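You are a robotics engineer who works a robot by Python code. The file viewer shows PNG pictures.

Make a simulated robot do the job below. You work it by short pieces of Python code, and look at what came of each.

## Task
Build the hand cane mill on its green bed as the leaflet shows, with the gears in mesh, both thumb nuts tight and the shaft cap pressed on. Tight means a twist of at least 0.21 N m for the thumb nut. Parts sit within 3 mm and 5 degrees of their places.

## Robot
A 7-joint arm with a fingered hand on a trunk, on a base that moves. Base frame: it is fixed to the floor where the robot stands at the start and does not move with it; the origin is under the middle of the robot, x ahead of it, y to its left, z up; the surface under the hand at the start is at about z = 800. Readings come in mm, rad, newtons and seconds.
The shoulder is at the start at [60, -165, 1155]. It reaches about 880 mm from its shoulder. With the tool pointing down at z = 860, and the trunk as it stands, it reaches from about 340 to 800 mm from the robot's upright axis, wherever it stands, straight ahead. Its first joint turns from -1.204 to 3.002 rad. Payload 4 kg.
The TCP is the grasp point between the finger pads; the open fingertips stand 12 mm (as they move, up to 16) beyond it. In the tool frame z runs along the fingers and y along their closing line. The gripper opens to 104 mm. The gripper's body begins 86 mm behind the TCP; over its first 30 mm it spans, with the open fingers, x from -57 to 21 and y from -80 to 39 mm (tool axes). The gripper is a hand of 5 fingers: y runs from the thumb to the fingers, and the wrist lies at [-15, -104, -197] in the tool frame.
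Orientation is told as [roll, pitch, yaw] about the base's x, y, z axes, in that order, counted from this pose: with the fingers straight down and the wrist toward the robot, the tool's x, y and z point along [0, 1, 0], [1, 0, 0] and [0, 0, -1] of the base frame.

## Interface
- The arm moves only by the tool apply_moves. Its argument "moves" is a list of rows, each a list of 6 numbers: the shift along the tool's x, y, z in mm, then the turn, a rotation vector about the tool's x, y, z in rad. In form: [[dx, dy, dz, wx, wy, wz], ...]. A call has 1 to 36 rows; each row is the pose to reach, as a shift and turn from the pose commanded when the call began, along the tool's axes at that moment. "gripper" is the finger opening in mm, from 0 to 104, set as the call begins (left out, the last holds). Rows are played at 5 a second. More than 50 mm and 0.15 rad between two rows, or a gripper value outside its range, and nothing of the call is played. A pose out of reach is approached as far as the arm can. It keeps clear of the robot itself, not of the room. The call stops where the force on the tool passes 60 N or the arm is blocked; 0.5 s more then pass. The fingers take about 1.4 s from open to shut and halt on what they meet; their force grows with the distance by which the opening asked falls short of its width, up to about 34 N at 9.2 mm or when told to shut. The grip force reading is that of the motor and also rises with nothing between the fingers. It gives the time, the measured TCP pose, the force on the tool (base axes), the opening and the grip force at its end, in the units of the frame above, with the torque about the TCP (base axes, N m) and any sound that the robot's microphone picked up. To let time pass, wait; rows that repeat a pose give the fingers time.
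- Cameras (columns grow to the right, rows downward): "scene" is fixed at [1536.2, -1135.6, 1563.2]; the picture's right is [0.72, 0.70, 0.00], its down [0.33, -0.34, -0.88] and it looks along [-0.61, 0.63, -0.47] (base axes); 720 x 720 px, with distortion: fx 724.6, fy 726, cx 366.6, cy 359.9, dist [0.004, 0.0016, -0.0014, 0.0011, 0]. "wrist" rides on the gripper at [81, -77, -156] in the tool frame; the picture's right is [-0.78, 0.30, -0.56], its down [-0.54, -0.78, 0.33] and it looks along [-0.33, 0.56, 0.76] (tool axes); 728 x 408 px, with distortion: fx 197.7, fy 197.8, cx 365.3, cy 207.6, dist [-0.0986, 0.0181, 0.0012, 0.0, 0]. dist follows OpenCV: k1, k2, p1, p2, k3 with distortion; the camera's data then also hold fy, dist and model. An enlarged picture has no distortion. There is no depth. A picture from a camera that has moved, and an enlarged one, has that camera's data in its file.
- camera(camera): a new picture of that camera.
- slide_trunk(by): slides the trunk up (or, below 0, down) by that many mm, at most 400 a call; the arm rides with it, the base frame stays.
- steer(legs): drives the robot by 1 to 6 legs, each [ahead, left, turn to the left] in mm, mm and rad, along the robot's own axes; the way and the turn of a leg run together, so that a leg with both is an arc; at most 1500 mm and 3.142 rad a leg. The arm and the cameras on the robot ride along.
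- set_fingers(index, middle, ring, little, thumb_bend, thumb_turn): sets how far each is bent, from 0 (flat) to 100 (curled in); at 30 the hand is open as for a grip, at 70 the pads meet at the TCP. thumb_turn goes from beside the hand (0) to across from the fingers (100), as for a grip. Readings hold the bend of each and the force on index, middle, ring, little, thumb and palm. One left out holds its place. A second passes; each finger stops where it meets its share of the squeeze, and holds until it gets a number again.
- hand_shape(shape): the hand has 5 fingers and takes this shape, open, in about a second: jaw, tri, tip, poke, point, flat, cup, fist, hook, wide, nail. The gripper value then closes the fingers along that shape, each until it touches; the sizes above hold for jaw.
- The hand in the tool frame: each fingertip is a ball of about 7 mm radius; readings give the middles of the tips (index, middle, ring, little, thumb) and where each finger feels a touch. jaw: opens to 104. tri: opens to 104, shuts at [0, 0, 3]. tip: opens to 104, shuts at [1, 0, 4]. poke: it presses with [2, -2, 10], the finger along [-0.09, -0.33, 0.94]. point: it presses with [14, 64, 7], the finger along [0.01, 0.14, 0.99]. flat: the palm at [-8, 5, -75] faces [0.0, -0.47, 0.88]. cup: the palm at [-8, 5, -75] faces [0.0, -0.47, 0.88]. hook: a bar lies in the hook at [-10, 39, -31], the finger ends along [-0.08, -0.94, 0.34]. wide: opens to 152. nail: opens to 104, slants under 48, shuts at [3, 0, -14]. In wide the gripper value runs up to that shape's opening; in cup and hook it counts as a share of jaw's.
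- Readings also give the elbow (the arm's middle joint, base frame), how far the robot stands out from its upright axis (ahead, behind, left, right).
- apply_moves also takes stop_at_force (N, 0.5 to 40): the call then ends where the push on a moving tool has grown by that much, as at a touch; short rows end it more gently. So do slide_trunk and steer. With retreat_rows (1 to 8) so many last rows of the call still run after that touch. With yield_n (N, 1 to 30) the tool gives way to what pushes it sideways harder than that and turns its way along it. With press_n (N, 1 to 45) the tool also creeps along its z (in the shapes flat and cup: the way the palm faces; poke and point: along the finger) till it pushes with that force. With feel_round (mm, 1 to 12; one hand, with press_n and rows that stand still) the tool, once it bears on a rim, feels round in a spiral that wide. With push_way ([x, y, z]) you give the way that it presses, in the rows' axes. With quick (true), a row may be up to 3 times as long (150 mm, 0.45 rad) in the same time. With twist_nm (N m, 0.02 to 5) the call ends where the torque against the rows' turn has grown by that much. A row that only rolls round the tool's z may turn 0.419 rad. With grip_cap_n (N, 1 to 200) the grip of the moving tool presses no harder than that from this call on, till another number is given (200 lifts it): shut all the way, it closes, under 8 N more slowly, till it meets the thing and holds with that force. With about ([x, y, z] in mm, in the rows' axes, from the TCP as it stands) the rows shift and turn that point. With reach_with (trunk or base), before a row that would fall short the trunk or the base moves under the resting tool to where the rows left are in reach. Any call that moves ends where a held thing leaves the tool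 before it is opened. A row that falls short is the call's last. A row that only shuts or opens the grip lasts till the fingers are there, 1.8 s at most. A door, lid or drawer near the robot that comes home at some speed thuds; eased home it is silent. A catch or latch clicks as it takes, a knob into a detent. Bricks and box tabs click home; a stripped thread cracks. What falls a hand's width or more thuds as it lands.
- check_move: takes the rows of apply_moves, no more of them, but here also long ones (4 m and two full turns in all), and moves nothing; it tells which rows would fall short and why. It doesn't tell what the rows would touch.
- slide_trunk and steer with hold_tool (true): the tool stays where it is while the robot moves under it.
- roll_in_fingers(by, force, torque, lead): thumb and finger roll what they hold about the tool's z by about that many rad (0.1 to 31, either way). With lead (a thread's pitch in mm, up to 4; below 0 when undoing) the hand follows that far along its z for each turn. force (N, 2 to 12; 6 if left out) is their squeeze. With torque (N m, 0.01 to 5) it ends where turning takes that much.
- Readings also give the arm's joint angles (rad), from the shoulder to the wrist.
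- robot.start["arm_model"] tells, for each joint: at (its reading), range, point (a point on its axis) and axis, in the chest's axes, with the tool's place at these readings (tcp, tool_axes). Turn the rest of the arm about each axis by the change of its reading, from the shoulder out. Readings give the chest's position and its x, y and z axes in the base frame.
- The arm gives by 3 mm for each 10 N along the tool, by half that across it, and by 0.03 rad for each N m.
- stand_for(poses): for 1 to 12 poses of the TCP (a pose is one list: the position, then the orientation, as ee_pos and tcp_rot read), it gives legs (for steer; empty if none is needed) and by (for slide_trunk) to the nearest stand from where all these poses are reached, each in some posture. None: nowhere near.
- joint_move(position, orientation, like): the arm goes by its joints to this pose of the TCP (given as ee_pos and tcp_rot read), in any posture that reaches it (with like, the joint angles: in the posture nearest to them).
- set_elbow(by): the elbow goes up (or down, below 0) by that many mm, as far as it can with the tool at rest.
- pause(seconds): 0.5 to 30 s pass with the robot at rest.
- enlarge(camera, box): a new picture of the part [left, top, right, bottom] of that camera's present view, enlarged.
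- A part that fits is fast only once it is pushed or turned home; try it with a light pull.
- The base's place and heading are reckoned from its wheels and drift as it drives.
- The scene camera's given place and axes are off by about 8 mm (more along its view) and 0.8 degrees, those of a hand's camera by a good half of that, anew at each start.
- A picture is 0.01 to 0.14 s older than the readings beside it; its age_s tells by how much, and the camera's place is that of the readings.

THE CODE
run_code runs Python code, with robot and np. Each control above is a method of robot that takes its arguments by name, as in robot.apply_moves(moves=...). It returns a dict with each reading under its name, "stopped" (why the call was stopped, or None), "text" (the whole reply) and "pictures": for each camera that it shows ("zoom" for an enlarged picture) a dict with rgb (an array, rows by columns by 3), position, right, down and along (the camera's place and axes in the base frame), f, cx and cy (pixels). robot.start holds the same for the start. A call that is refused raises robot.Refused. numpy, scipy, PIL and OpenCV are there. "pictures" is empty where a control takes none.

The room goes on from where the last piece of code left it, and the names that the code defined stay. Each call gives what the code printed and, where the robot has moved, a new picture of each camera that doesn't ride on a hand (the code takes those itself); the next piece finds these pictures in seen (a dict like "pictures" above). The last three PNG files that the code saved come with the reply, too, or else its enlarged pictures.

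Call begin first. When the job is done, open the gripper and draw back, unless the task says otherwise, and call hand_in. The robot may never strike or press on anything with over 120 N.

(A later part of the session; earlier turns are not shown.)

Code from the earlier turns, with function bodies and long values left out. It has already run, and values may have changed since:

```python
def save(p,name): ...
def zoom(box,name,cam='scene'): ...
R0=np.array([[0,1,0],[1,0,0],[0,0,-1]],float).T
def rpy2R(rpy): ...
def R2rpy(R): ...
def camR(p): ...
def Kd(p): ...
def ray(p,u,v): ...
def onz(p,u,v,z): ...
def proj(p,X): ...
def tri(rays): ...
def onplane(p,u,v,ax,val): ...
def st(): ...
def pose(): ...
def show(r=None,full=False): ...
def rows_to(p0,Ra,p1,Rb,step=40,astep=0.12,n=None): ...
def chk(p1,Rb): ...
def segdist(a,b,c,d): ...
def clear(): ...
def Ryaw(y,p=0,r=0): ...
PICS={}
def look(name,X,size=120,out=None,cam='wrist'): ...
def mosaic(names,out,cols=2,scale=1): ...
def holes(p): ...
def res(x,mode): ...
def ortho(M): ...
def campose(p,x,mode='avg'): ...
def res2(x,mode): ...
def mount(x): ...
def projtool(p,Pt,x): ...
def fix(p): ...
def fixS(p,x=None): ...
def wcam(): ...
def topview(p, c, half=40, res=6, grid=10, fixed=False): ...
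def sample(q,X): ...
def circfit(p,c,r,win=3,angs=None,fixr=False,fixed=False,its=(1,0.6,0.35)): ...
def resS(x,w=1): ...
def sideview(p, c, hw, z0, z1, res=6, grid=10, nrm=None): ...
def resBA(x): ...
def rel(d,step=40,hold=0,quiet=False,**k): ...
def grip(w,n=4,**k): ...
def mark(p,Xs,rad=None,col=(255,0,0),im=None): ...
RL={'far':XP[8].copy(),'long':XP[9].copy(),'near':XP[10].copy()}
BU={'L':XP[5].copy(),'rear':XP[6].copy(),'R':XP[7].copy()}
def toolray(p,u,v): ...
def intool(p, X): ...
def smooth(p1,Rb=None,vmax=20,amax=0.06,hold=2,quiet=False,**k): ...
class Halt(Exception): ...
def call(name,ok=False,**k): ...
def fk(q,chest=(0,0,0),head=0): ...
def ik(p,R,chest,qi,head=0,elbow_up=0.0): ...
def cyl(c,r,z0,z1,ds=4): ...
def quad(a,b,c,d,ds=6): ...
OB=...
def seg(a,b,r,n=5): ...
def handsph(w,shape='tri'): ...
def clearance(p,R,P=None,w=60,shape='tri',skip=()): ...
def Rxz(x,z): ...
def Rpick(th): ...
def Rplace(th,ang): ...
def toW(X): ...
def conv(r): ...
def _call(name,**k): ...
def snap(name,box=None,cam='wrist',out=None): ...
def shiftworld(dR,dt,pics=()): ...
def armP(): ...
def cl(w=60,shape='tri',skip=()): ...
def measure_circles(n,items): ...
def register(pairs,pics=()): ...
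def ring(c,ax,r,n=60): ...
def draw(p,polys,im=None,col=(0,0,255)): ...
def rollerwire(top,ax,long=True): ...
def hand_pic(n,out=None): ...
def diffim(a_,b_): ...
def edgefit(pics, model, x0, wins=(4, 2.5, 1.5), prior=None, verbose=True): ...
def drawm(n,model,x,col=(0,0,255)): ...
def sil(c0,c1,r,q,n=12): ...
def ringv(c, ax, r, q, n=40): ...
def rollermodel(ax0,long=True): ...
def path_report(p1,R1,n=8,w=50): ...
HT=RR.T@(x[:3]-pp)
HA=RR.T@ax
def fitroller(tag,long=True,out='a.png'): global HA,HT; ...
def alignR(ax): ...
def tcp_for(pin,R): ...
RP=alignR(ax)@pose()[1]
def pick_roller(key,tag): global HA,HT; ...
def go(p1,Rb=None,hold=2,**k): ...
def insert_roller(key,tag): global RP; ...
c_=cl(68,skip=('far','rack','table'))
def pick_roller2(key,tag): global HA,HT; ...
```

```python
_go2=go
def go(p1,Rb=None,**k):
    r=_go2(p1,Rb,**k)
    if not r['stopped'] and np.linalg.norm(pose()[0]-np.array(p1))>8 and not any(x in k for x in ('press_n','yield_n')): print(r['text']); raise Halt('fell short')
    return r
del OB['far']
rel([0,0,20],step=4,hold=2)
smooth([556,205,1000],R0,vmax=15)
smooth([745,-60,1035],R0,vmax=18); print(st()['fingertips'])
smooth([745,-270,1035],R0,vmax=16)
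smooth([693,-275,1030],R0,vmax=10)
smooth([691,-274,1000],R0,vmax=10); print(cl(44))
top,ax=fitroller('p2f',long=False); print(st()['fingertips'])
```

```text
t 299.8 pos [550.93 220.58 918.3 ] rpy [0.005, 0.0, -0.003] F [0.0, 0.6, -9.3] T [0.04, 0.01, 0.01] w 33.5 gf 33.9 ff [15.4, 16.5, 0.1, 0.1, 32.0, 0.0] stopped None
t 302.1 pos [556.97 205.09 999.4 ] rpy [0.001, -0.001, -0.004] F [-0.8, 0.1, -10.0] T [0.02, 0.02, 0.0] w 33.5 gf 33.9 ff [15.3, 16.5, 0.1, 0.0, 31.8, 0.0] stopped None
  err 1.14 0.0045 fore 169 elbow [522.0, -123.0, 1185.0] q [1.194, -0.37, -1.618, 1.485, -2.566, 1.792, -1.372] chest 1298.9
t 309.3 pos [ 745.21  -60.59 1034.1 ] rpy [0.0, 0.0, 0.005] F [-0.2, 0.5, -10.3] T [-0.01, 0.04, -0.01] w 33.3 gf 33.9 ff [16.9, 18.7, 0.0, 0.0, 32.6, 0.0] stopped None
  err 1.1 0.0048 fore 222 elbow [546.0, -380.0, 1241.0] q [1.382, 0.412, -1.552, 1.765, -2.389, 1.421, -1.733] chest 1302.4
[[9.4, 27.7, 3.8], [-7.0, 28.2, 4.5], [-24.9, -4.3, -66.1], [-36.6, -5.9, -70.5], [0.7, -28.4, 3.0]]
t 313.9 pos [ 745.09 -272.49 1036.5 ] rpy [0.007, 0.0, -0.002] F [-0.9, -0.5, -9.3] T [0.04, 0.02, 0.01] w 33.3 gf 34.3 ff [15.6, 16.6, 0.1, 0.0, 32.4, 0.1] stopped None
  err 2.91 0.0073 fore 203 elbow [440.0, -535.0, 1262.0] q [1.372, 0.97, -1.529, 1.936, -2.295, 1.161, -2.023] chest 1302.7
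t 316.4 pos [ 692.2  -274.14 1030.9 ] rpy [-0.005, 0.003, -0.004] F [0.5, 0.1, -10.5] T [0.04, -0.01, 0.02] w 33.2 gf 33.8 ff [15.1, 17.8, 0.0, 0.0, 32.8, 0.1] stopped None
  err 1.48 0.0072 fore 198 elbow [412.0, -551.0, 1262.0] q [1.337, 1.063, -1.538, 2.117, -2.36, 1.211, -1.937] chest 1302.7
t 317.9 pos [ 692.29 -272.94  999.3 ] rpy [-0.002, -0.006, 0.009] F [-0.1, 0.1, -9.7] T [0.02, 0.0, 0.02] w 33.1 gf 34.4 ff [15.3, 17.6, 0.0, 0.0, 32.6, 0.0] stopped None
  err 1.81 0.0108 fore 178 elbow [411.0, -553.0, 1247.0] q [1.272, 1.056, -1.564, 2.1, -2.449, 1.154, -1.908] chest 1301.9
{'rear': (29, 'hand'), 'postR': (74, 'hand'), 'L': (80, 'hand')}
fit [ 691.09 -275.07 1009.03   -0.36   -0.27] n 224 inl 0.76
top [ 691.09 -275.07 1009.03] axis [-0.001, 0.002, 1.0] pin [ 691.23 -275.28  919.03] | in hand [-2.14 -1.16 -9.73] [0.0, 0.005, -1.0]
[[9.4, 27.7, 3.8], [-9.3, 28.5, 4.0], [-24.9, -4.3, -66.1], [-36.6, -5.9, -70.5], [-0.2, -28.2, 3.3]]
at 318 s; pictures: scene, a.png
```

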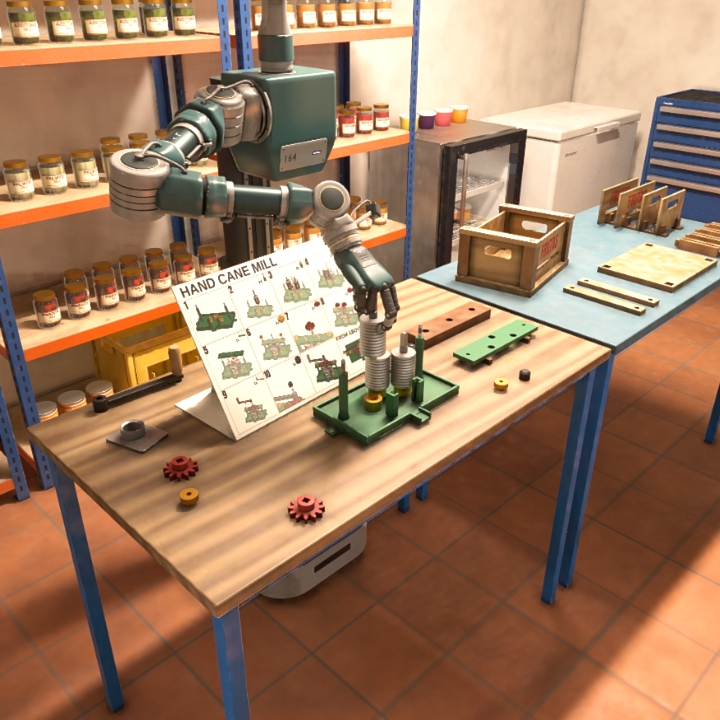

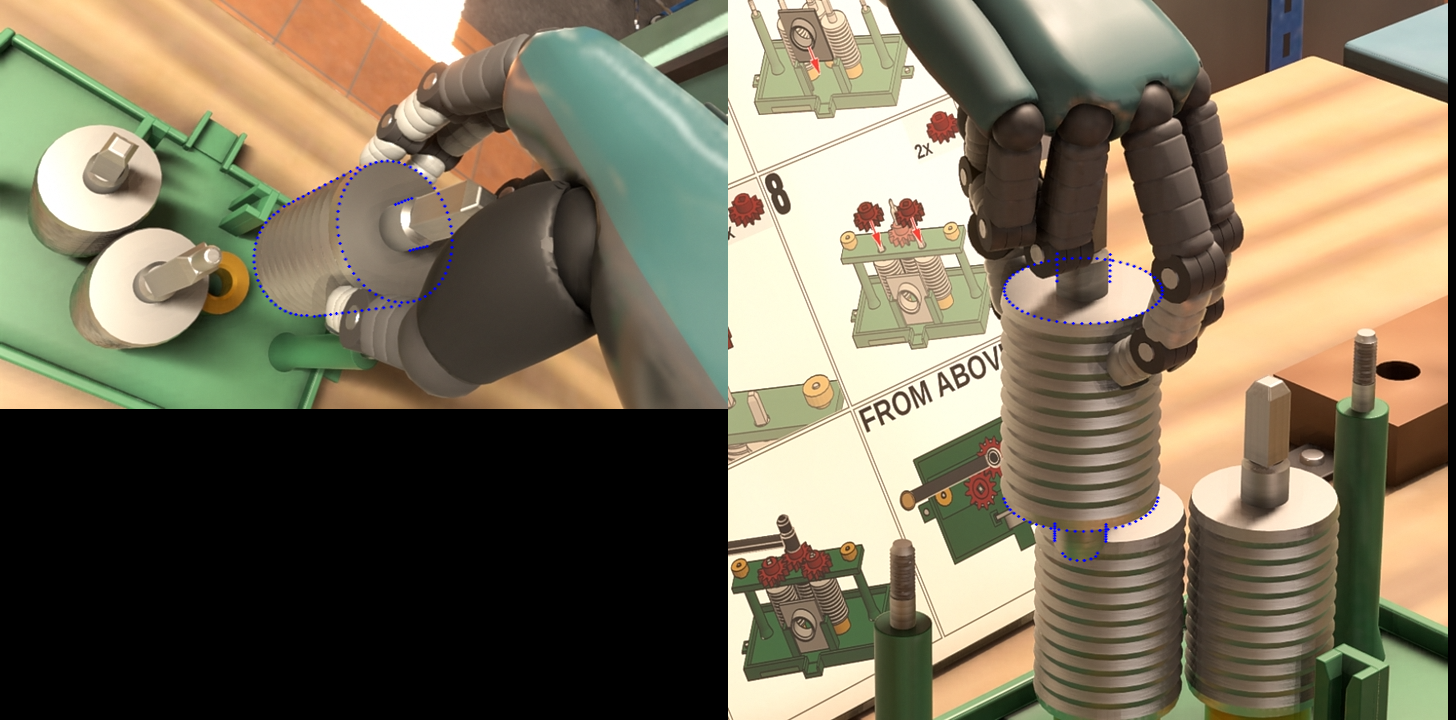

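```python
r=call('set_elbow',by=50); print(clear())
insert_roller('R','p2'); print(cl(44))
```

```text
{'elbow': [426.0, -545.0, 1297.0], 'wrist': [587.0, -288.0, 1196.0], 'fore': 206, 'upper': 239, 'q': [1.602, 1.026, -1.95, 2.101, -2.421, 1.044, -1.759], 'chestz': np.float64(1299.7)}
t 320.8 pos [ 690.09 -272.24  977.5 ] rpy [-0.003, -0.003, 0.007] F [0.5, -0.3, -8.8] T [0.0, 0.02, 0.03] w 33.4 gf 34.2 ff [16.9, 18.4, 0.1, 0.0, 32.4, 0.0] stopped None
  err 2.41 0.0037 fore 192 elbow [431.0, -544.0, 1287.0] q [1.552, 1.009, -1.957, 2.079, -2.473, 1.023, -1.73] chest 1299.6
t 323.7 pos [ 690.29 -271.64  922.4 ] rpy [0.002, 0.0, 0.007] F [0.2, 0.0, -10.0] T [0.0, 0.02, 0.0] w 33.3 gf 34.3 ff [16.4, 18.6, 0.0, 0.1, 32.7, 0.1] stopped None
  err 1.86 0.0048 fore 162 elbow [440.0, -531.0, 1266.0] q [1.417, 0.958, -1.979, 1.986, -2.623, 0.953, -1.642] chest 1303.9
fit [ 690.37 -271.52  932.24   -0.07    0.03] n 221 inl 0.75
top [ 690.37 -271.52  932.24] axis [0.005, -0.002, 1.0] pin [ 689.92 -271.32  842.24] | in hand [ 0.14  0.08 -9.84] [-0.0, 0.005, -1.0]
[ 688.78 -270.69  835.91] {'rear': (14, 'hand'), 'postR': (18, 'hand'), 'slots': (44, 'hand')}
t 324.7 pos [ 688.59 -270.85  918.9 ] rpy [0.002, 0.0, 0.007] F [0.3, -0.2, -9.4] T [-0.01, 0.0, 0.01] w 33.3 gf 34.6 ff [16.3, 18.6, 0.0, 0.1, 32.8, 0.0] stopped None
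  err 0.44 0.0054 fore 159 elbow [441.0, -533.0, 1263.0] q [1.408, 0.958, -1.979, 1.988, -2.635, 0.953, -1.634] chest 1303.9
t 325.8 pos [ 689.39 -270.74  917.4 ] rpy [0.002, 0.0, 0.007] F [-0.3, -0.8, -10.4] T [0.02, -0.04, -0.01] w 33.3 gf 34.0 ff [16.2, 18.5, 0.1, 0.1, 32.7, 0.0] stopped None
t 326.7 pos [ 688.69 -271.55  912.3 ] rpy [0.002, 0.0, 0.007] F [-0.5, -0.6, -9.7] T [0.03, -0.02, -0.05] w 32.7 gf 34.8 ff [15.5, 18.6, 0.0, 0.1, 32.4, 0.0] stopped None
t 327.6 pos [ 689.09 -270.24  910.9 ] rpy [-0.0, -0.002, 0.007] F [0.8, -0.1, -9.5] T [0.0, -0.05, 0.07] w 32.7 gf 34.0 ff [15.3, 18.8, 0.2, 0.0, 32.5, 0.0] stopped None
t 328.5 pos [ 687.78 -268.65  907.6 ] rpy [0.001, -0.004, 0.006] F [1.0, -0.6, -9.7] T [0.03, -0.15, -0.04] w 33.1 gf 33.8 ff [16.4, 18.5, 0.1, 0.1, 32.6, 0.0] stopped None
t 329.4 pos [ 689.08 -269.64  906.2 ] rpy [0.001, -0.004, 0.006] F [0.9, -0.9, -9.5] T [0.0, -0.08, 0.02] w 33.1 gf 34.0 ff [16.4, 18.3, 0.1, 0.0, 32.6, 0.1] stopped None
t 330.3 pos [ 689.59 -270.34  900.5 ] rpy [0.001, -0.002, 0.006] F [0.2, 0.2, -9.8] T [0.01, -0.05, 0.01] w 33.1 gf 33.8 ff [16.3, 18.1, 0.0, 0.0, 32.7, 0.0] stopped None
t 331.2 pos [ 690.79 -270.14  898.4 ] rpy [0.003, -0.004, 0.006] F [1.8, 0.0, -9.6] T [0.06, -0.11, 0.01] w 33.1 gf 33.9 ff [16.4, 18.2, 0.0, 0.0, 32.5, 0.0] stopped None
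t 332.1 pos [ 689.49 -271.34  894.2 ] rpy [0.003, -0.002, 0.006] F [0.4, 0.5, -7.7] T [0.03, -0.05, 0.0] w 33.1 gf 34.6 ff [16.3, 17.8, 0.0, 0.0, 32.9, 0.0] stopped None
t 333.0 pos [ 689.19 -271.24  893.9 ] rpy [0.003, -0.004, 0.006] F [0.8, 0.5, -2.0] T [0.01, -0.07, 0.01] w 33.1 gf 33.9 ff [17.0, 18.7, 0.1, 0.0, 33.2, 0.0] stopped None
fit [ 689.13 -271.38  906.05   -0.58   -0.3 ] n 197 inl 0.68
top [ 689.13 -271.38  906.05] axis [0.007, -0.004, 1.0] pin [ 688.46 -271.06  816.05] | in hand [ -0.11  -0.01 -12.15] [-0.001, 0.011, -1.0]
{'rear': (9, 'hand'), 'postR': (10, 'hand'), 'slots': (16, 'hand')}
at 333 s; pictures: scene, b.png, a.png
```

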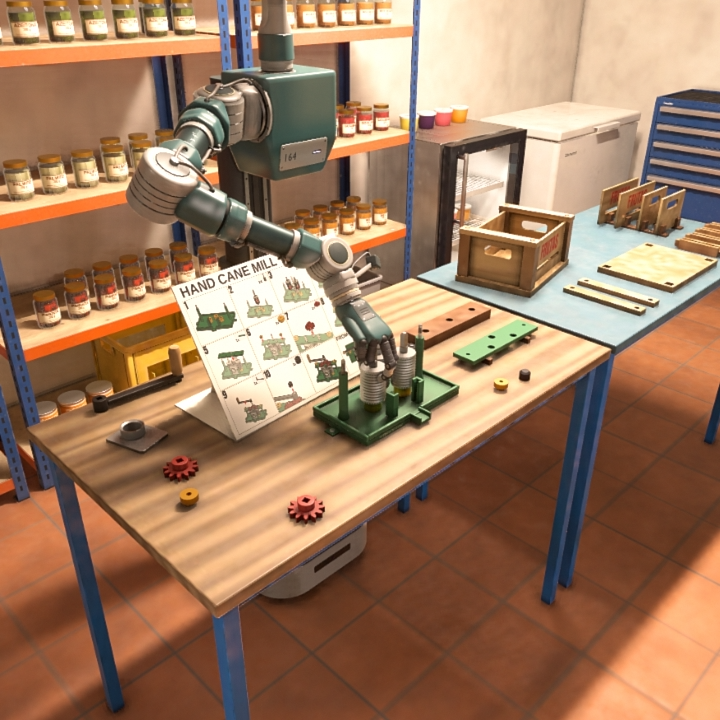

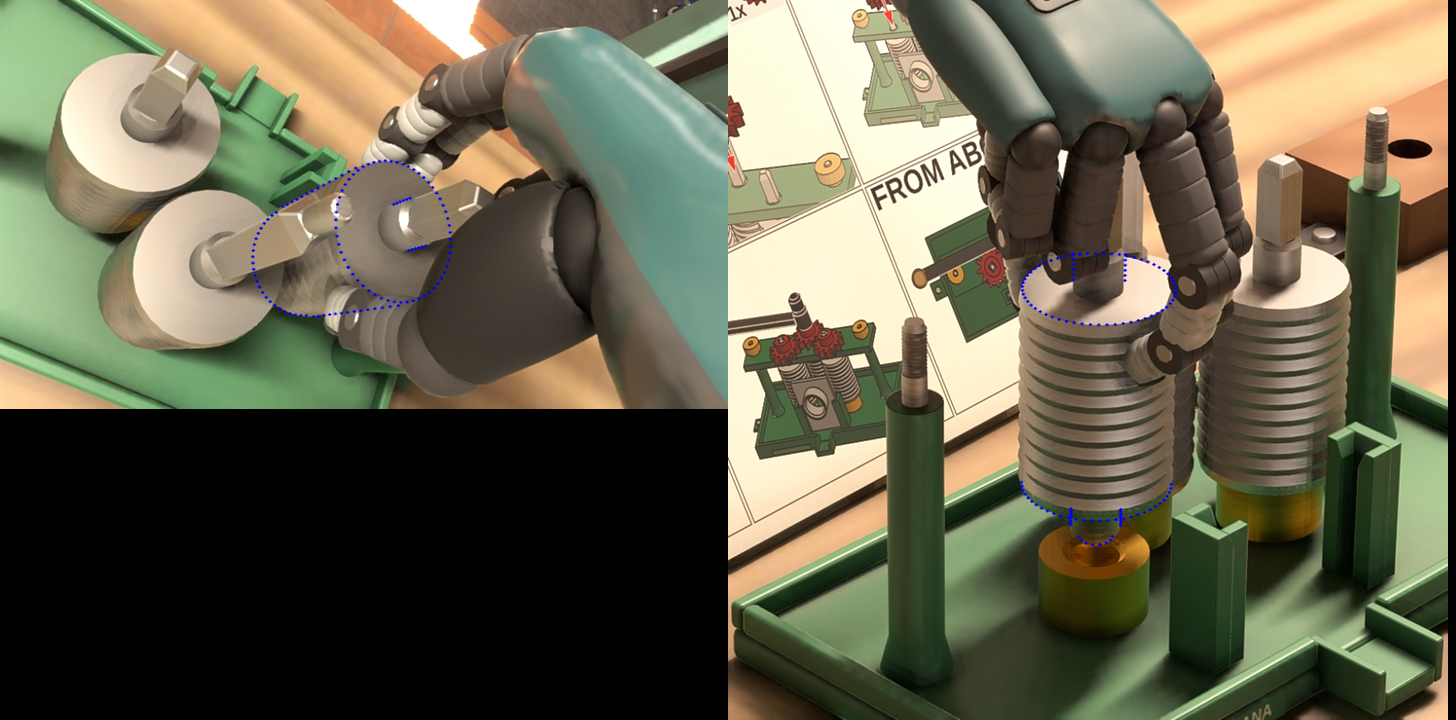

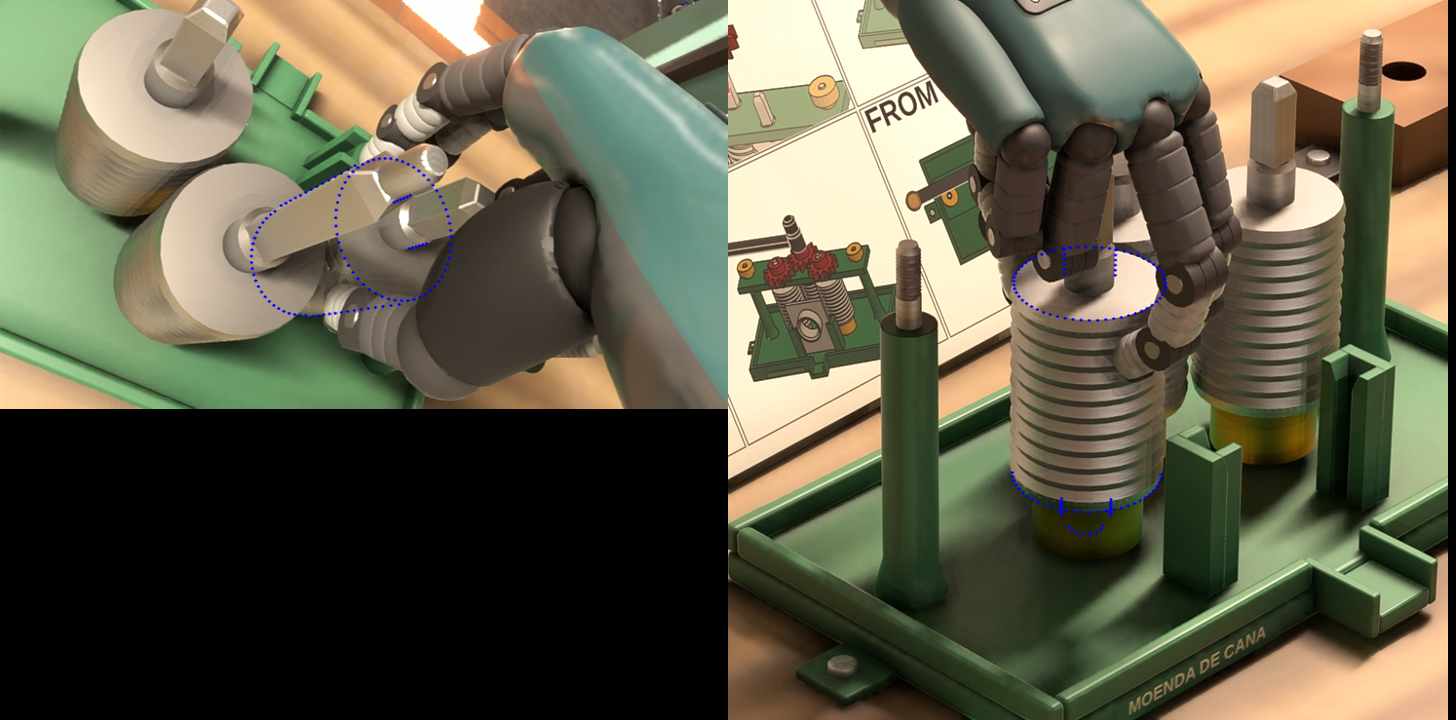

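```python
grip(62,n=5)
rel([0,0,70],step=10,stop_at_force=4)
OB['R']=np.vstack([cyl(BU['R'],25,836,906),cyl(BU['R'],8,906,950)])
go([700,-272,1040],R0,quiet=True)
go([790,-310,1010],Ryaw(0,0.1),quiet=True); look('sl1',[728,-228,860],150)
go([800,-260,990],Ryaw(-0.7,0.1),quiet=True); look('sl2',[728,-228,860],150)
go([800,-330,1000],rpy2R([0.3,0.2,0]),quiet=True); look('sl3',[728,-228,860],150)
look('sls',[728,-228,850],70,'b.png',cam='scene')
mosaic(['sl1','sl2','sl3'],'a.png')
go([700,-560,1080],Ryaw(-0.5),quiet=True)
print(chk([480,-700,1000],Ryaw(-0.8))[:200])
```

```text
t 335.9 pos [ 689.49 -271.74  894.6 ] rpy [0.001, -0.002, 0.006] F [0.8, 0.4, 0.1] T [0.01, -0.01, -0.01] w 63.2 gf 0.0 ff [0.0, 0.0, 0.0, 0.0, 0.1, 0.0] stopped None
  tips [[7.5, 39.0, 4.0], [-8.1, 38.6, 2.0], [-25.4, -6.6, -54.6], [-37.1, -7.7, -61.7], [-0.5, -39.8, 3.0]]
t 339.1 pos [ 686.49 -270.25  963.5 ] rpy [0.001, -0.002, 0.006] F [-0.8, -0.2, -0.1] T [0.0, 0.01, 0.0] w 63.2 gf 0.2 ff [0.1, 0.0, 0.1, 0.0, 0.0, 0.0] stopped None
every row is in reach
fingertips at the last pose, as now bent (base frame): [[508.0, -720.0, 998.0], [497.0, -731.0, 999.0], [454.0, -711.0, 1057.0], [444.0, -718.0, 1064.0], [448.0, -670.0, 999.0]]
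at 347 s; pictures: scene, b.png, a.png
```

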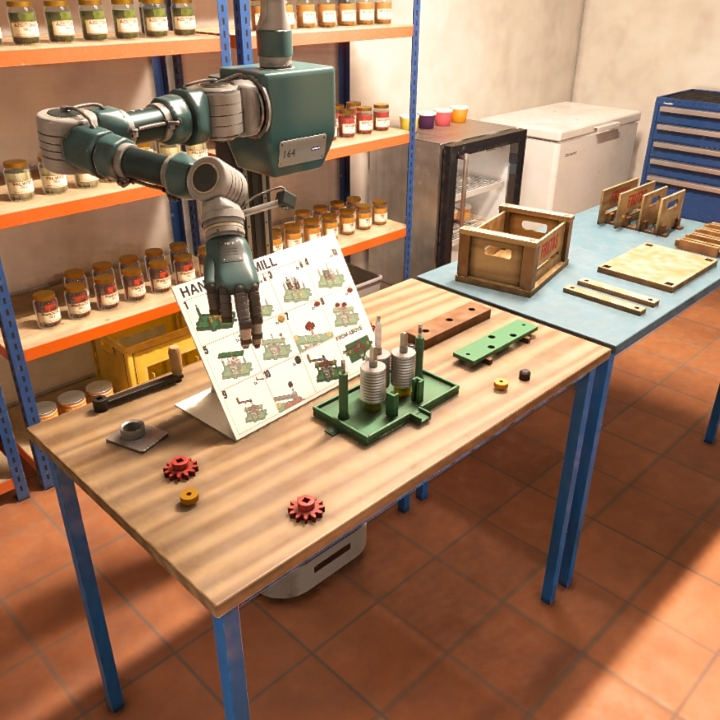

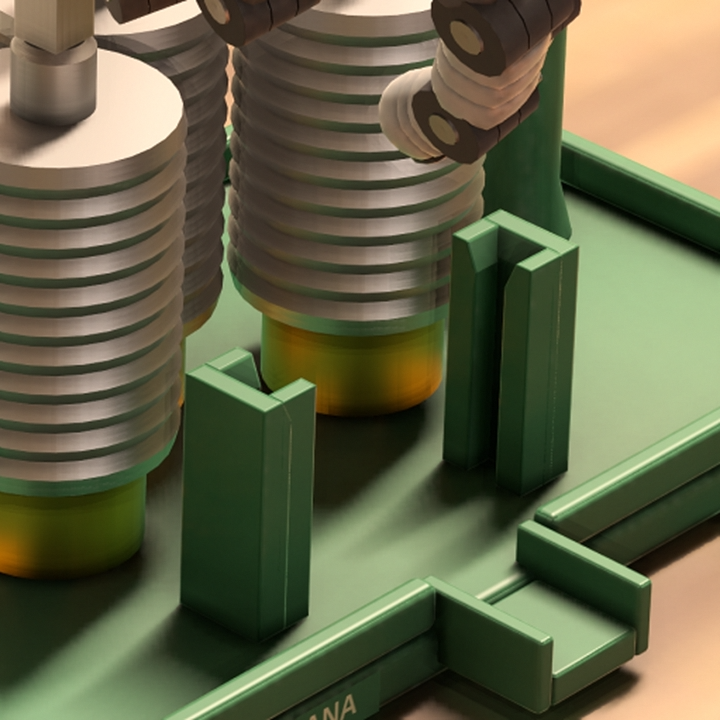

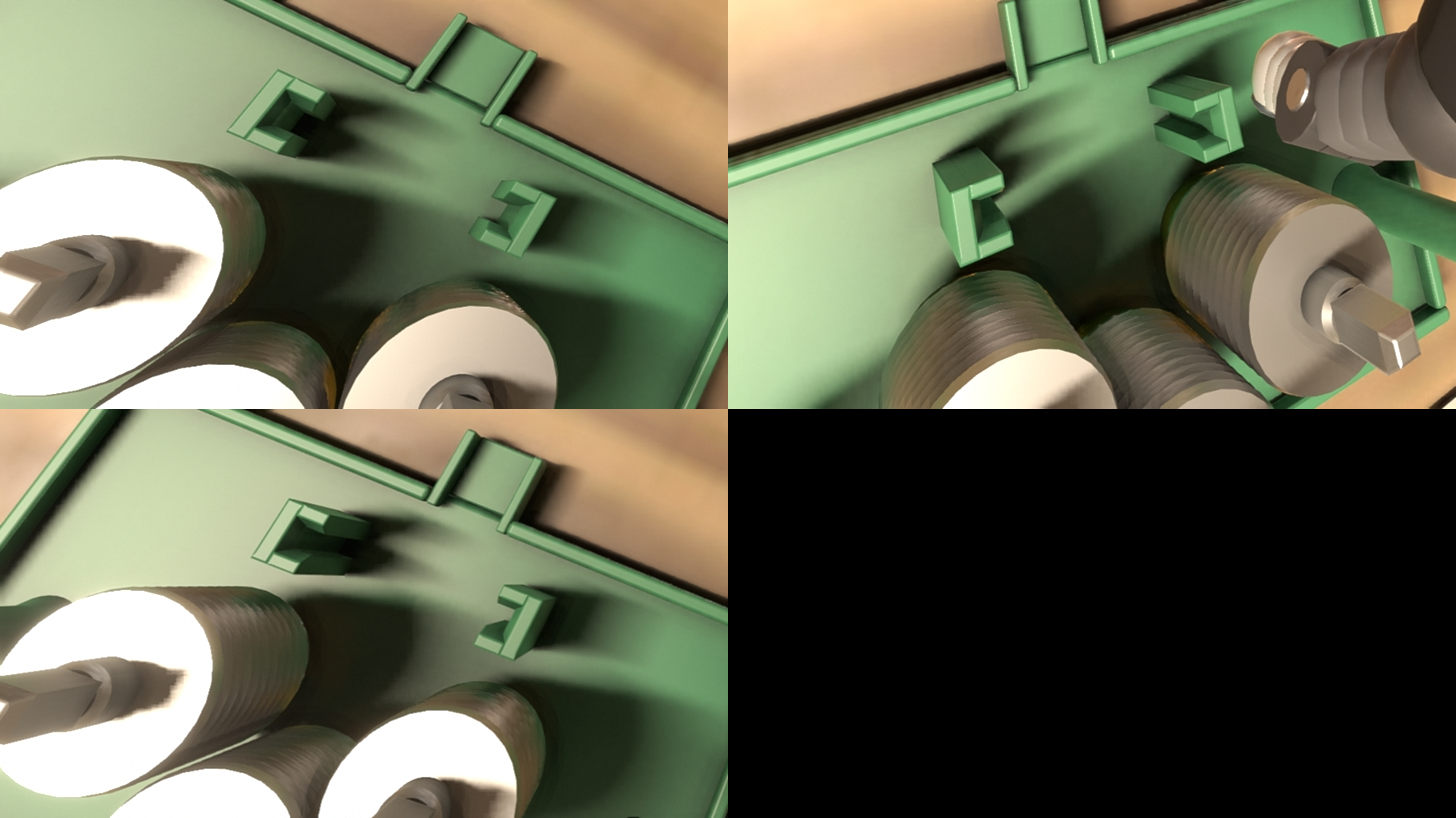

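```python
go([560,-680,1080],Ryaw(-0.7),quiet=True)
go([480,-730,1000],Ryaw(-0.8)); print(cl())
look('pl1',[440,-645,810],170)
look('ck1',[310,-560,820],330); look('ga1',[590,-645,815],200)
go([520,-720,980],Ryaw(-0.3,0.2)); print(cl())
look('pl2',[440,-645,810],170); look('ck2',[310,-560,820],330);look('ga2',[620,-660,815],200)
go([560,-700,1060],Ryaw(-0.5),quiet=True)
look('pls',[440,-645,810],80,'b.png',cam='scene')
mosaic(['pl1','pl2','ck1','ck2','ga1','ga2'],'a.png')
s1,s2,s3,s4=[fix(PICS[n]) for n in ('sl1','sl2','sl3','sls')]
print(tri([ray(s1,277,69),ray(s2,216,192),ray(s3,289,89),ray(s4,579,246)]))
print(tri([ray(s1,227,131),ray(s2,232,266),ray(s3,252,149),ray(s4,501,209)]))
print(tri([ray(s1,556,198),ray(s2,502,86),ray(s3,556,188),ray(s4,266,413)]))
print(tri([ray(s1,521,256),ray(s2,515,148),ray(s3,516,251),ray(s4,186,373)]))
```

```text
t 351.0 pos [ 481.46 -730.82 1000.7 ] rpy [0.003, 0.001, -0.803] F [0.2, 0.3, 0.6] T [-0.02, -0.02, -0.02] w 63.2 gf 0.1 ff [0.1, 0.0, 0.0, 0.0, 0.0, 0.0] stopped None
  err 1.81 0.0045 fore 202 elbow [104.0, -583.0, 1302.0] q [1.445, 2.019, -1.777, 1.817, -2.117, 0.763, -2.246] chest 1289.3
{'leaf': (125, 'cam'), 'table': (186, 'hand'), 'gearB': (372, 'hand')}
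t 355.3 pos [ 520.13 -721.11  978.4 ] rpy [-0.001, 0.202, -0.3] F [0.1, 0.4, -0.1] T [0.01, 0.02, 0.02] w 63.2 gf 0.0 ff [0.1, 0.1, 0.0, 0.1, 0.1, 0.0] stopped None
  err 1.95 0.0022 fore 237 elbow [368.0, -532.0, 1448.0] q [-0.646, 2.279, -0.817, 1.522, -2.224, -0.426, -1.618] chest 1290.4
{'leaf': (133, 'cam'), 'table': (157, 'hand'), 'gearB': (311, 'hand')}
(array([ 743.78, -184.27,  862.87]), [0.13589982312489599, 1.1643956696535578, 1.1924769580977004, 0.700007848677296])
(array([ 724.17, -185.11,  863.65]), [0.414819067212858, 0.4654424805762622, 1.2025663388685195, 0.5372595295073679])
(array([ 745.29, -273.07,  863.46]), [1.671902505516233, 1.1652732723424692, 3.3242365371893214, 1.0222104150723865])
(array([ 724.94, -272.46,  863.87]), [0.9711822119005881, 0.4527091691192169, 1.2634198585101932, 0.2851925277985855])
at 357 s; pictures: scene, b.png, a.png
```

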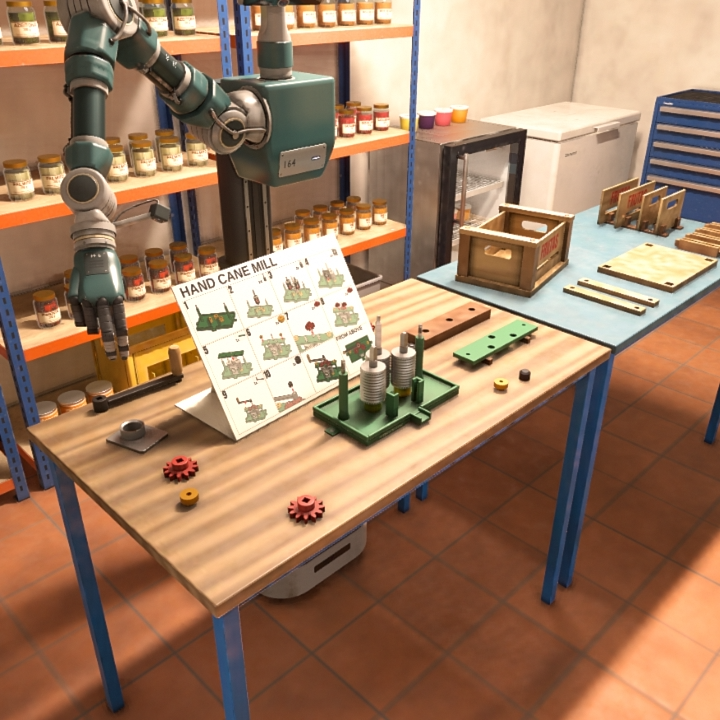

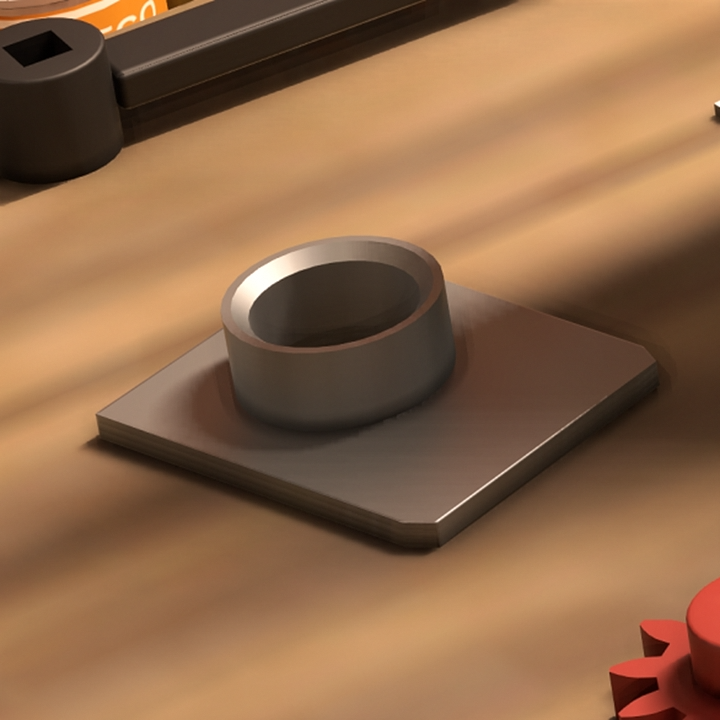

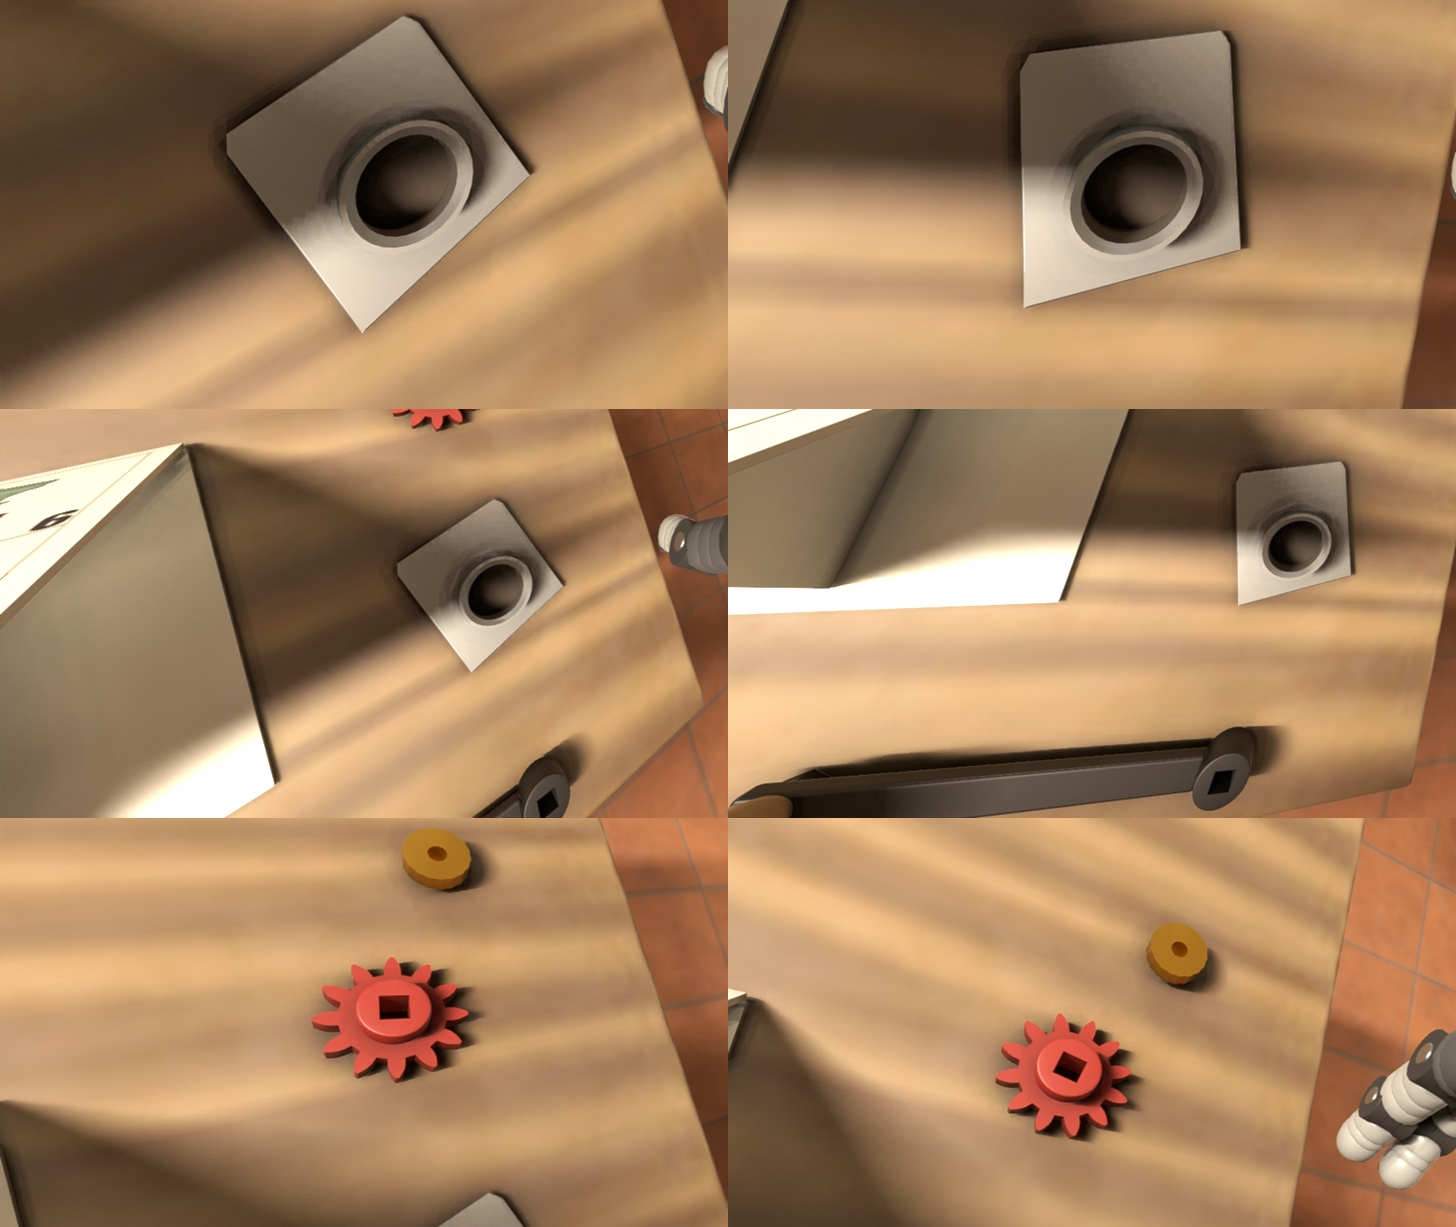

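```python
p1,p2,ps=[fix(PICS[n]) for n in ('pl1','pl2','pls')]
cn=[]
for uvs in [((531,175),(514,249),(97,416)),((404,16),(493,30),(436,523)),((415,19),(502,42),(402,523)),((227,133),(301,55),(656,361)),((227,148),(293,69),(643,346)),((362,331),(296,307),None)]:
    X,e=tri([ray(p,*uv) for p,uv in zip((p1,p2,ps),uvs) if uv]); cn.append(X); print(X,np.round(e,2))
X,e=tri([ray(p1,405,184),ray(p2,408,193),ray(ps,333,294)]); print('ring',X,e)
for n in ('pl1','pl2','pls'): print(circfit(PICS[n],X,21,2))
mosaic([topview(PICS['pl1'],[445,-645,807.5],65,5),topview(PICS['pl2'],[445,-645,807.5],65,5)],'a.png')
mosaic([topview(PICS[n],[735,-228.5,863.5],55,6,5) for n in ('sl1','sl2')],'b.png')
print(clear())
```

```text
[ 419.96 -693.8   810.23] [1.02 0.91 1.87]
[ 501.19 -663.81  809.52] [1.07 0.65 1.71]
[ 497.62 -668.22  810.04] [0.31 1.09 0.89]
[ 481.44 -602.25  809.43] [0.88 1.02 1.74]
[ 476.37 -601.63  810.53] [0.73 0.93 1.37]
[ 398.73 -627.15  812.84] [0.11 0.11]
ring [ 441.29 -649.14  828.92] [0.16582462612011864, 1.142112754334145, 1.0654175198941997]
(array([ 441.49, -650.68,  828.92]), np.float64(20.811491044267864), 0.575)
(array([ 441.34, -650.84,  828.92]), np.float64(20.748147093799556), 0.65)
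(array([ 440.63, -649.02,  828.92]), np.float64(20.80910614819392), 0.6833333333333333)
{'elbow': [303.0, -522.0, 1502.0], 'wrist': [462.0, -663.0, 1257.0], 'fore': 245, 'upper': 293, 'q': [-0.255, 2.335, -0.845, 1.751, -2.063, -0.103, -1.702], 'chestz': np.float64(1290.4)}
at 357 s; pictures: a.png, b.png
```

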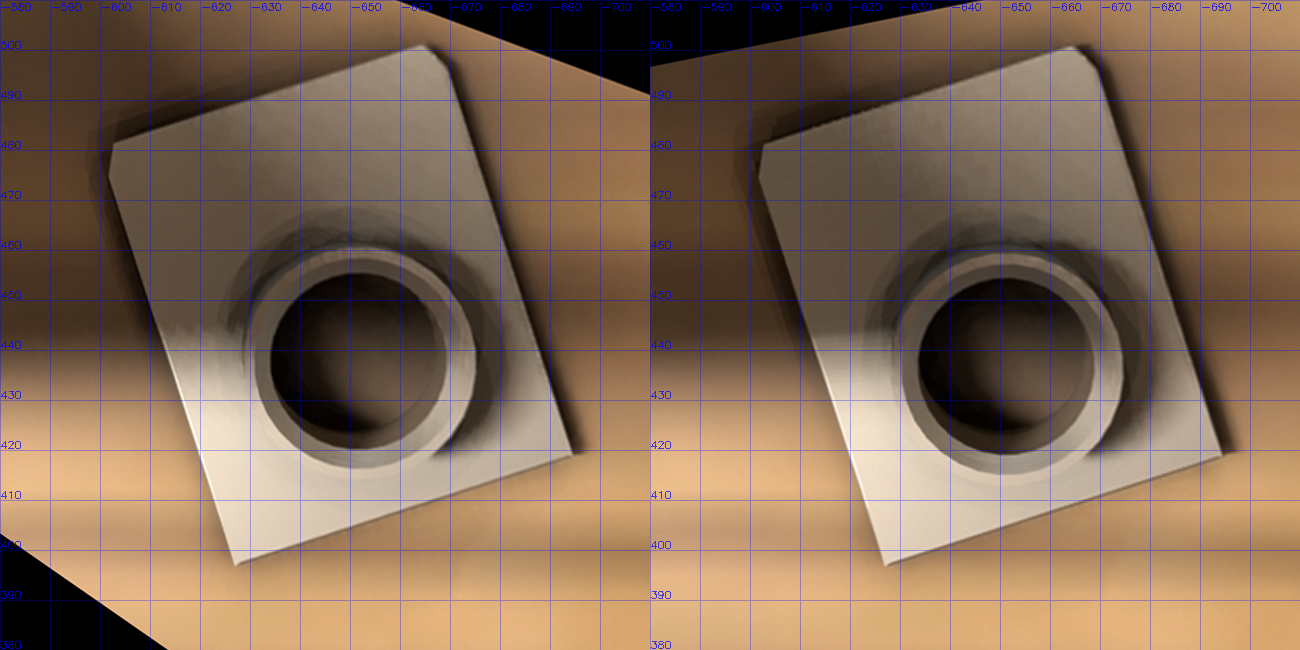

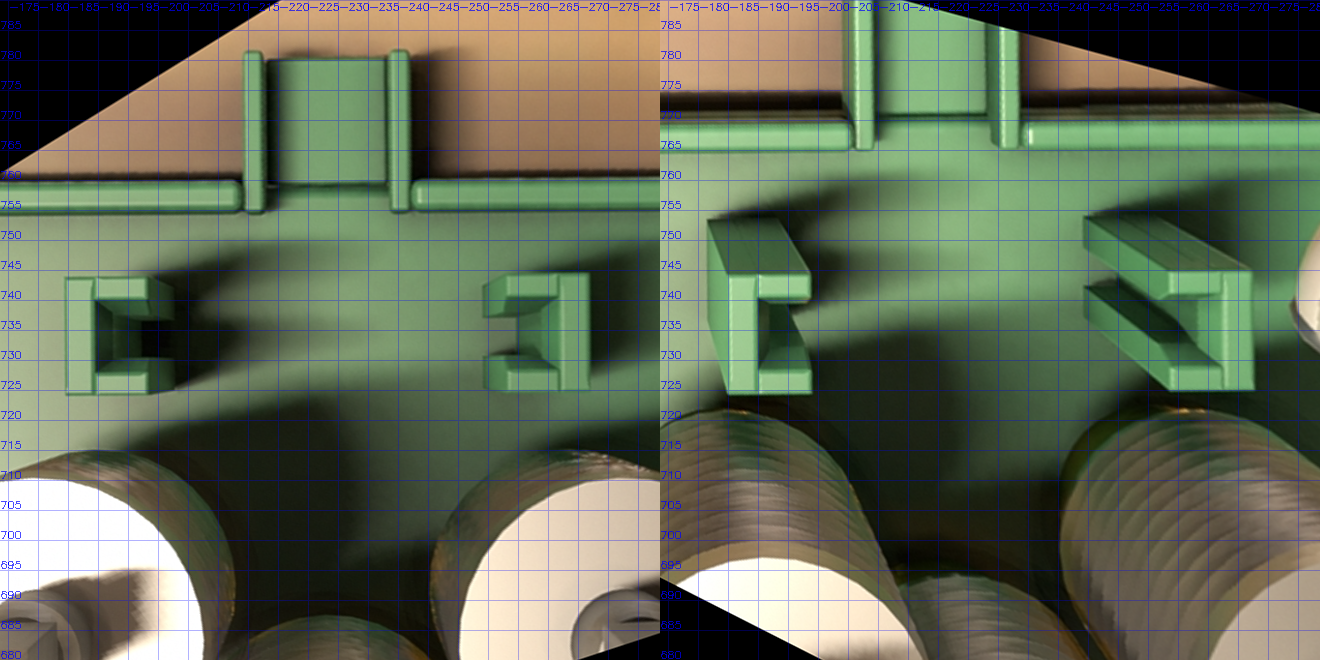

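```python
OB['slots']=np.vstack([quad([724.5,y0,863.5],[744.5,y0,863.5],[744.5,y1,863.5],[724.5,y1,863.5],3) for y0,y1 in [(-184.5,-198.3),(-258,-272)]]+[quad([744.5,y0,814],[744.5,y1,814],[744.5,y1,863],[744.5,y0,863],3) for y0,y1 in [(-184.5,-198.3),(-258,-272)]])
OB['bed']=np.vstack([quad([612,-361,826],[760,-361,826],[760,-96,826],[612,-96,826]),quad([760,-242,826],[782,-242,826],[782,-215,826],[760,-215,826])])
def plate_pose(zb,lean,th):
    n=np.array([np.cos(lean),0,np.sin(lean)]); u=np.array([-np.sin(lean),0,np.cos(lean)])
    p=np.array([734.5,-228.3,zb])+56*u+(3.3+11+3.5)*n
    return p,Ryaw(0,np.pi/2-lean-th)
print(Ryaw(0,1.2))
qn=np.array([1.5,0.6,-2.2,1.0,-2.2,1.3,-2.0])
for bx,by,hd in [(170,-100,0),(250,-60,0),(220,-120,0.5),(200,-200,0.9)]:
  for cz in (1220,1290):
    for zb,lean in [(858,0.3),(856,0.15),(850,0.0),(830,0)]:
        p,R=plate_pose(zb,lean,0.13)
        best=min((ik(p,R,(bx,by,cz),q_,hd) for q_ in (qn,np.array([1.5,0.1,-2.5,0.8,-1.6,1.6,-2.0]))),key=lambda t:t[1]); q,e,P=best
        print(bx,by,hd,cz,zb,lean,round(e,1),q,clearance(p,R,P,40))
```

```text
[[ 0.    0.36 -0.93]
 [ 1.    0.    0.  ]
 [ 0.   -0.93 -0.36]]
170 -100 0 1220 858 0.3 0.0 [ 1.45  0.13 -1.99  0.36 -1.1   1.79 -2.93] {'slots': (26, 'hand'), 'L': (30, 'hand'), 'R': (30, 'hand')}
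170 -100 0 1220 856 0.15 29.6 [ 1.35  0.09 -1.5   0.25 -1.57  1.96 -2.95] {'slots': (23, 'hand'), 'L': (34, 'hand'), 'R': (34, 'hand')}
170 -100 0 1220 850 0.0 62.0 [ 1.38  0.08 -1.99  0.25 -1.07  1.96 -2.95] {'slots': (18, 'hand'), 'bed': (30, 'hand'), 'L': (38, 'hand')}
170 -100 0 1220 830 0 65.8 [ 1.33  0.08 -1.76  0.23 -1.31  1.96 -2.95] {'bed': (10, 'hand'), 'slots': (14, 'hand'), 'table': (31, 'hand')}
170 -100 0 1290 858 0.3 12.0 [ 1.27  0.11 -1.54  0.29 -1.57  1.75 -2.95] {'slots': (26, 'hand'), 'L': (30, 'hand'), 'R': (30, 'hand')}
170 -100 0 1290 856 0.15 44.5 [ 1.26  0.09 -1.52  0.25 -1.57  1.83 -2.95] {'slots': (23, 'hand'), 'L': (34, 'hand'), 'R': (34, 'hand')}
170 -100 0 1290 850 0.0 77.9 [ 1.24  0.08 -1.51  0.23 -1.57  1.9  -2.95] {'slots': (18, 'hand'), 'bed': (30, 'hand'), 'L': (38, 'hand')}
170 -100 0 1290 830 0 83.4 [ 1.21  0.08 -1.51  0.23 -1.57  1.87 -2.95] {'bed': (10, 'hand'), 'slots': (14, 'hand'), 'table': (31, 'hand')}
250 -60 0 1220 858 0.3 0.0 [ 1.58  0.54 -2.04  1.14 -1.1   1.59 -2.64] {'slots': (26, 'hand'), 'L': (30, 'hand'), 'R': (30, 'hand')}
250 -60 0 1220 856 0.15 0.0 [ 1.5   0.41 -2.02  0.86 -1.05  1.77 -2.76] {'slots': (23, 'hand'), 'L': (34, 'hand'), 'R': (34, 'hand')}
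250 -60 0 1220 850 0.0 2.0 [ 1.39  0.22 -2.08  0.45 -0.99  1.96 -2.95] {'slots': (18, 'hand'), 'bed': (30, 'hand'), 'L': (38, 'hand')}
250 -60 0 1220 830 0 5.7 [ 1.33  0.22 -1.95  0.42 -1.13  1.96 -2.95] {'bed': (10, 'hand'), 'slots': (14, 'hand'), 'table': (31, 'hand')}
250 -60 0 1290 858 0.3 0.0 [ 1.45  0.47 -2.05  1.01 -1.13  1.51 -2.7 ] {'slots': (26, 'hand'), 'L': (30, 'hand'), 'R': (30, 'hand')}
250 -60 0 1290 856 0.15 0.0 [ 1.35  0.32 -2.02  0.66 -1.09  1.71 -2.86] {'slots': (23, 'hand'), 'L': (34, 'hand'), 'R': (34, 'hand')}
250 -60 0 1290 850 0.0 18.6 [ 1.18  0.21 -1.52  0.37 -1.55  1.96 -2.95] {'slots': (18, 'hand'), 'bed': (30, 'hand'), 'L': (38, 'hand')}
250 -60 0 1290 830 0 24.9 [ 1.15  0.2  -1.51  0.36 -1.57  1.92 -2.95] {'bed': (10, 'hand'), 'slots': (14, 'hand'), 'table': (31, 'hand')}
220 -120 0.5 1220 858 0.3 0.0 [ 1.52  1.14 -1.9   1.36 -1.19  1.59 -2.48] {'slots': (26, 'hand'), 'L': (30, 'hand'), 'R': (30, 'hand')}
220 -120 0.5 1220 856 0.15 0.0 [ 1.6   0.99 -2.16  1.15 -0.96  1.63 -2.64] {'slots': (23, 'hand'), 'L': (34, 'hand'), 'R': (34, 'hand')}
220 -120 0.5 1220 850 0.0 0.0 [ 1.45  0.87 -2.09  0.88 -0.9   1.8  -2.76] {'slots': (18, 'hand'), 'bed': (30, 'hand'), 'L': (38, 'hand')}
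220 -120 0.5 1220 830 0 0.0 [ 1.4   0.84 -2.08  0.82 -0.9   1.78 -2.79] {'bed': (10, 'hand'), 'slots': (14, 'hand'), 'table': (31, 'hand')}
220 -120 0.5 1290 858 0.3 0.0 [ 1.35  1.07 -1.87  1.25 -1.21  1.47 -2.55] {'slots': (26, 'hand'), 'L': (30, 'hand'), 'R': (30, 'hand')}
220 -120 0.5 1290 856 0.15 0.0 [ 1.41  0.91 -2.11  1.   -0.96  1.55 -2.72] {'slots': (23, 'hand'), 'L': (34, 'hand'), 'R': (34, 'hand')}
220 -120 0.5 1290 850 0.0 0.0 [ 1.25  0.75 -2.02  0.64 -0.91  1.76 -2.87] {'slots': (18, 'hand'), 'bed': (30, 'hand'), 'L': (38, 'hand')}
220 -120 0.5 1290 830 0 0.0 [ 1.19  0.7  -1.99  0.53 -0.92  1.77 -2.92] {'bed': (10, 'hand'), 'slots': (14, 'hand'), 'table': (31, 'hand')}
200 -200 0.9 1220 858 0.3 0.0 [ 1.64  1.53 -2.04  1.44 -1.16  1.54 -2.42] {'slots': (26, 'hand'), 'L': (30, 'hand'), 'R': (30, 'hand')}
200 -200 0.9 1220 856 0.15 0.0 [ 1.51  1.41 -2.01  1.23 -1.01  1.63 -2.54] {'slots': (23, 'hand'), 'L': (34, 'hand'), 'R': (34, 'hand')}
200 -200 0.9 1220 850 0.0 0.0 [ 1.51  1.25 -2.22  0.99 -0.79  1.71 -2.71] {'slots': (18, 'hand'), 'bed': (30, 'hand'), 'L': (38, 'hand')}
200 -200 0.9 1220 830 0 0.0 [ 1.43  1.22 -2.19  0.94 -0.77  1.69 -2.75] {'bed': (10, 'hand'), 'slots': (14, 'hand'), 'table': (31, 'hand')}
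200 -200 0.9 1290 858 0.3 0.0 [ 1.44  1.42 -2.06  1.33 -1.08  1.35 -2.52] {'slots': (26, 'hand'), 'L': (30, 'hand'), 'R': (30, 'hand')}
200 -200 0.9 1290 856 0.15 0.0 [ 1.46  1.27 -2.24  1.09 -0.84  1.45 -2.69] {'slots': (23, 'hand'), 'L': (34, 'hand'), 'R': (34, 'hand')}
200 -200 0.9 1290 850 0.0 0.0 [ 1.22  1.12 -2.1   0.78 -0.72  1.65 -2.84] {'slots': (18, 'hand'), 'bed': (30, 'hand'), 'L': (38, 'hand')}
200 -200 0.9 1290 830 0 0.0 [ 0.98  1.1  -1.69  0.7  -0.92  1.71 -2.82] {'bed': (10, 'hand'), 'slots': (14, 'hand'), 'table': (31, 'hand')}
at 357 s; pictures: none, as the robot has not moved
```

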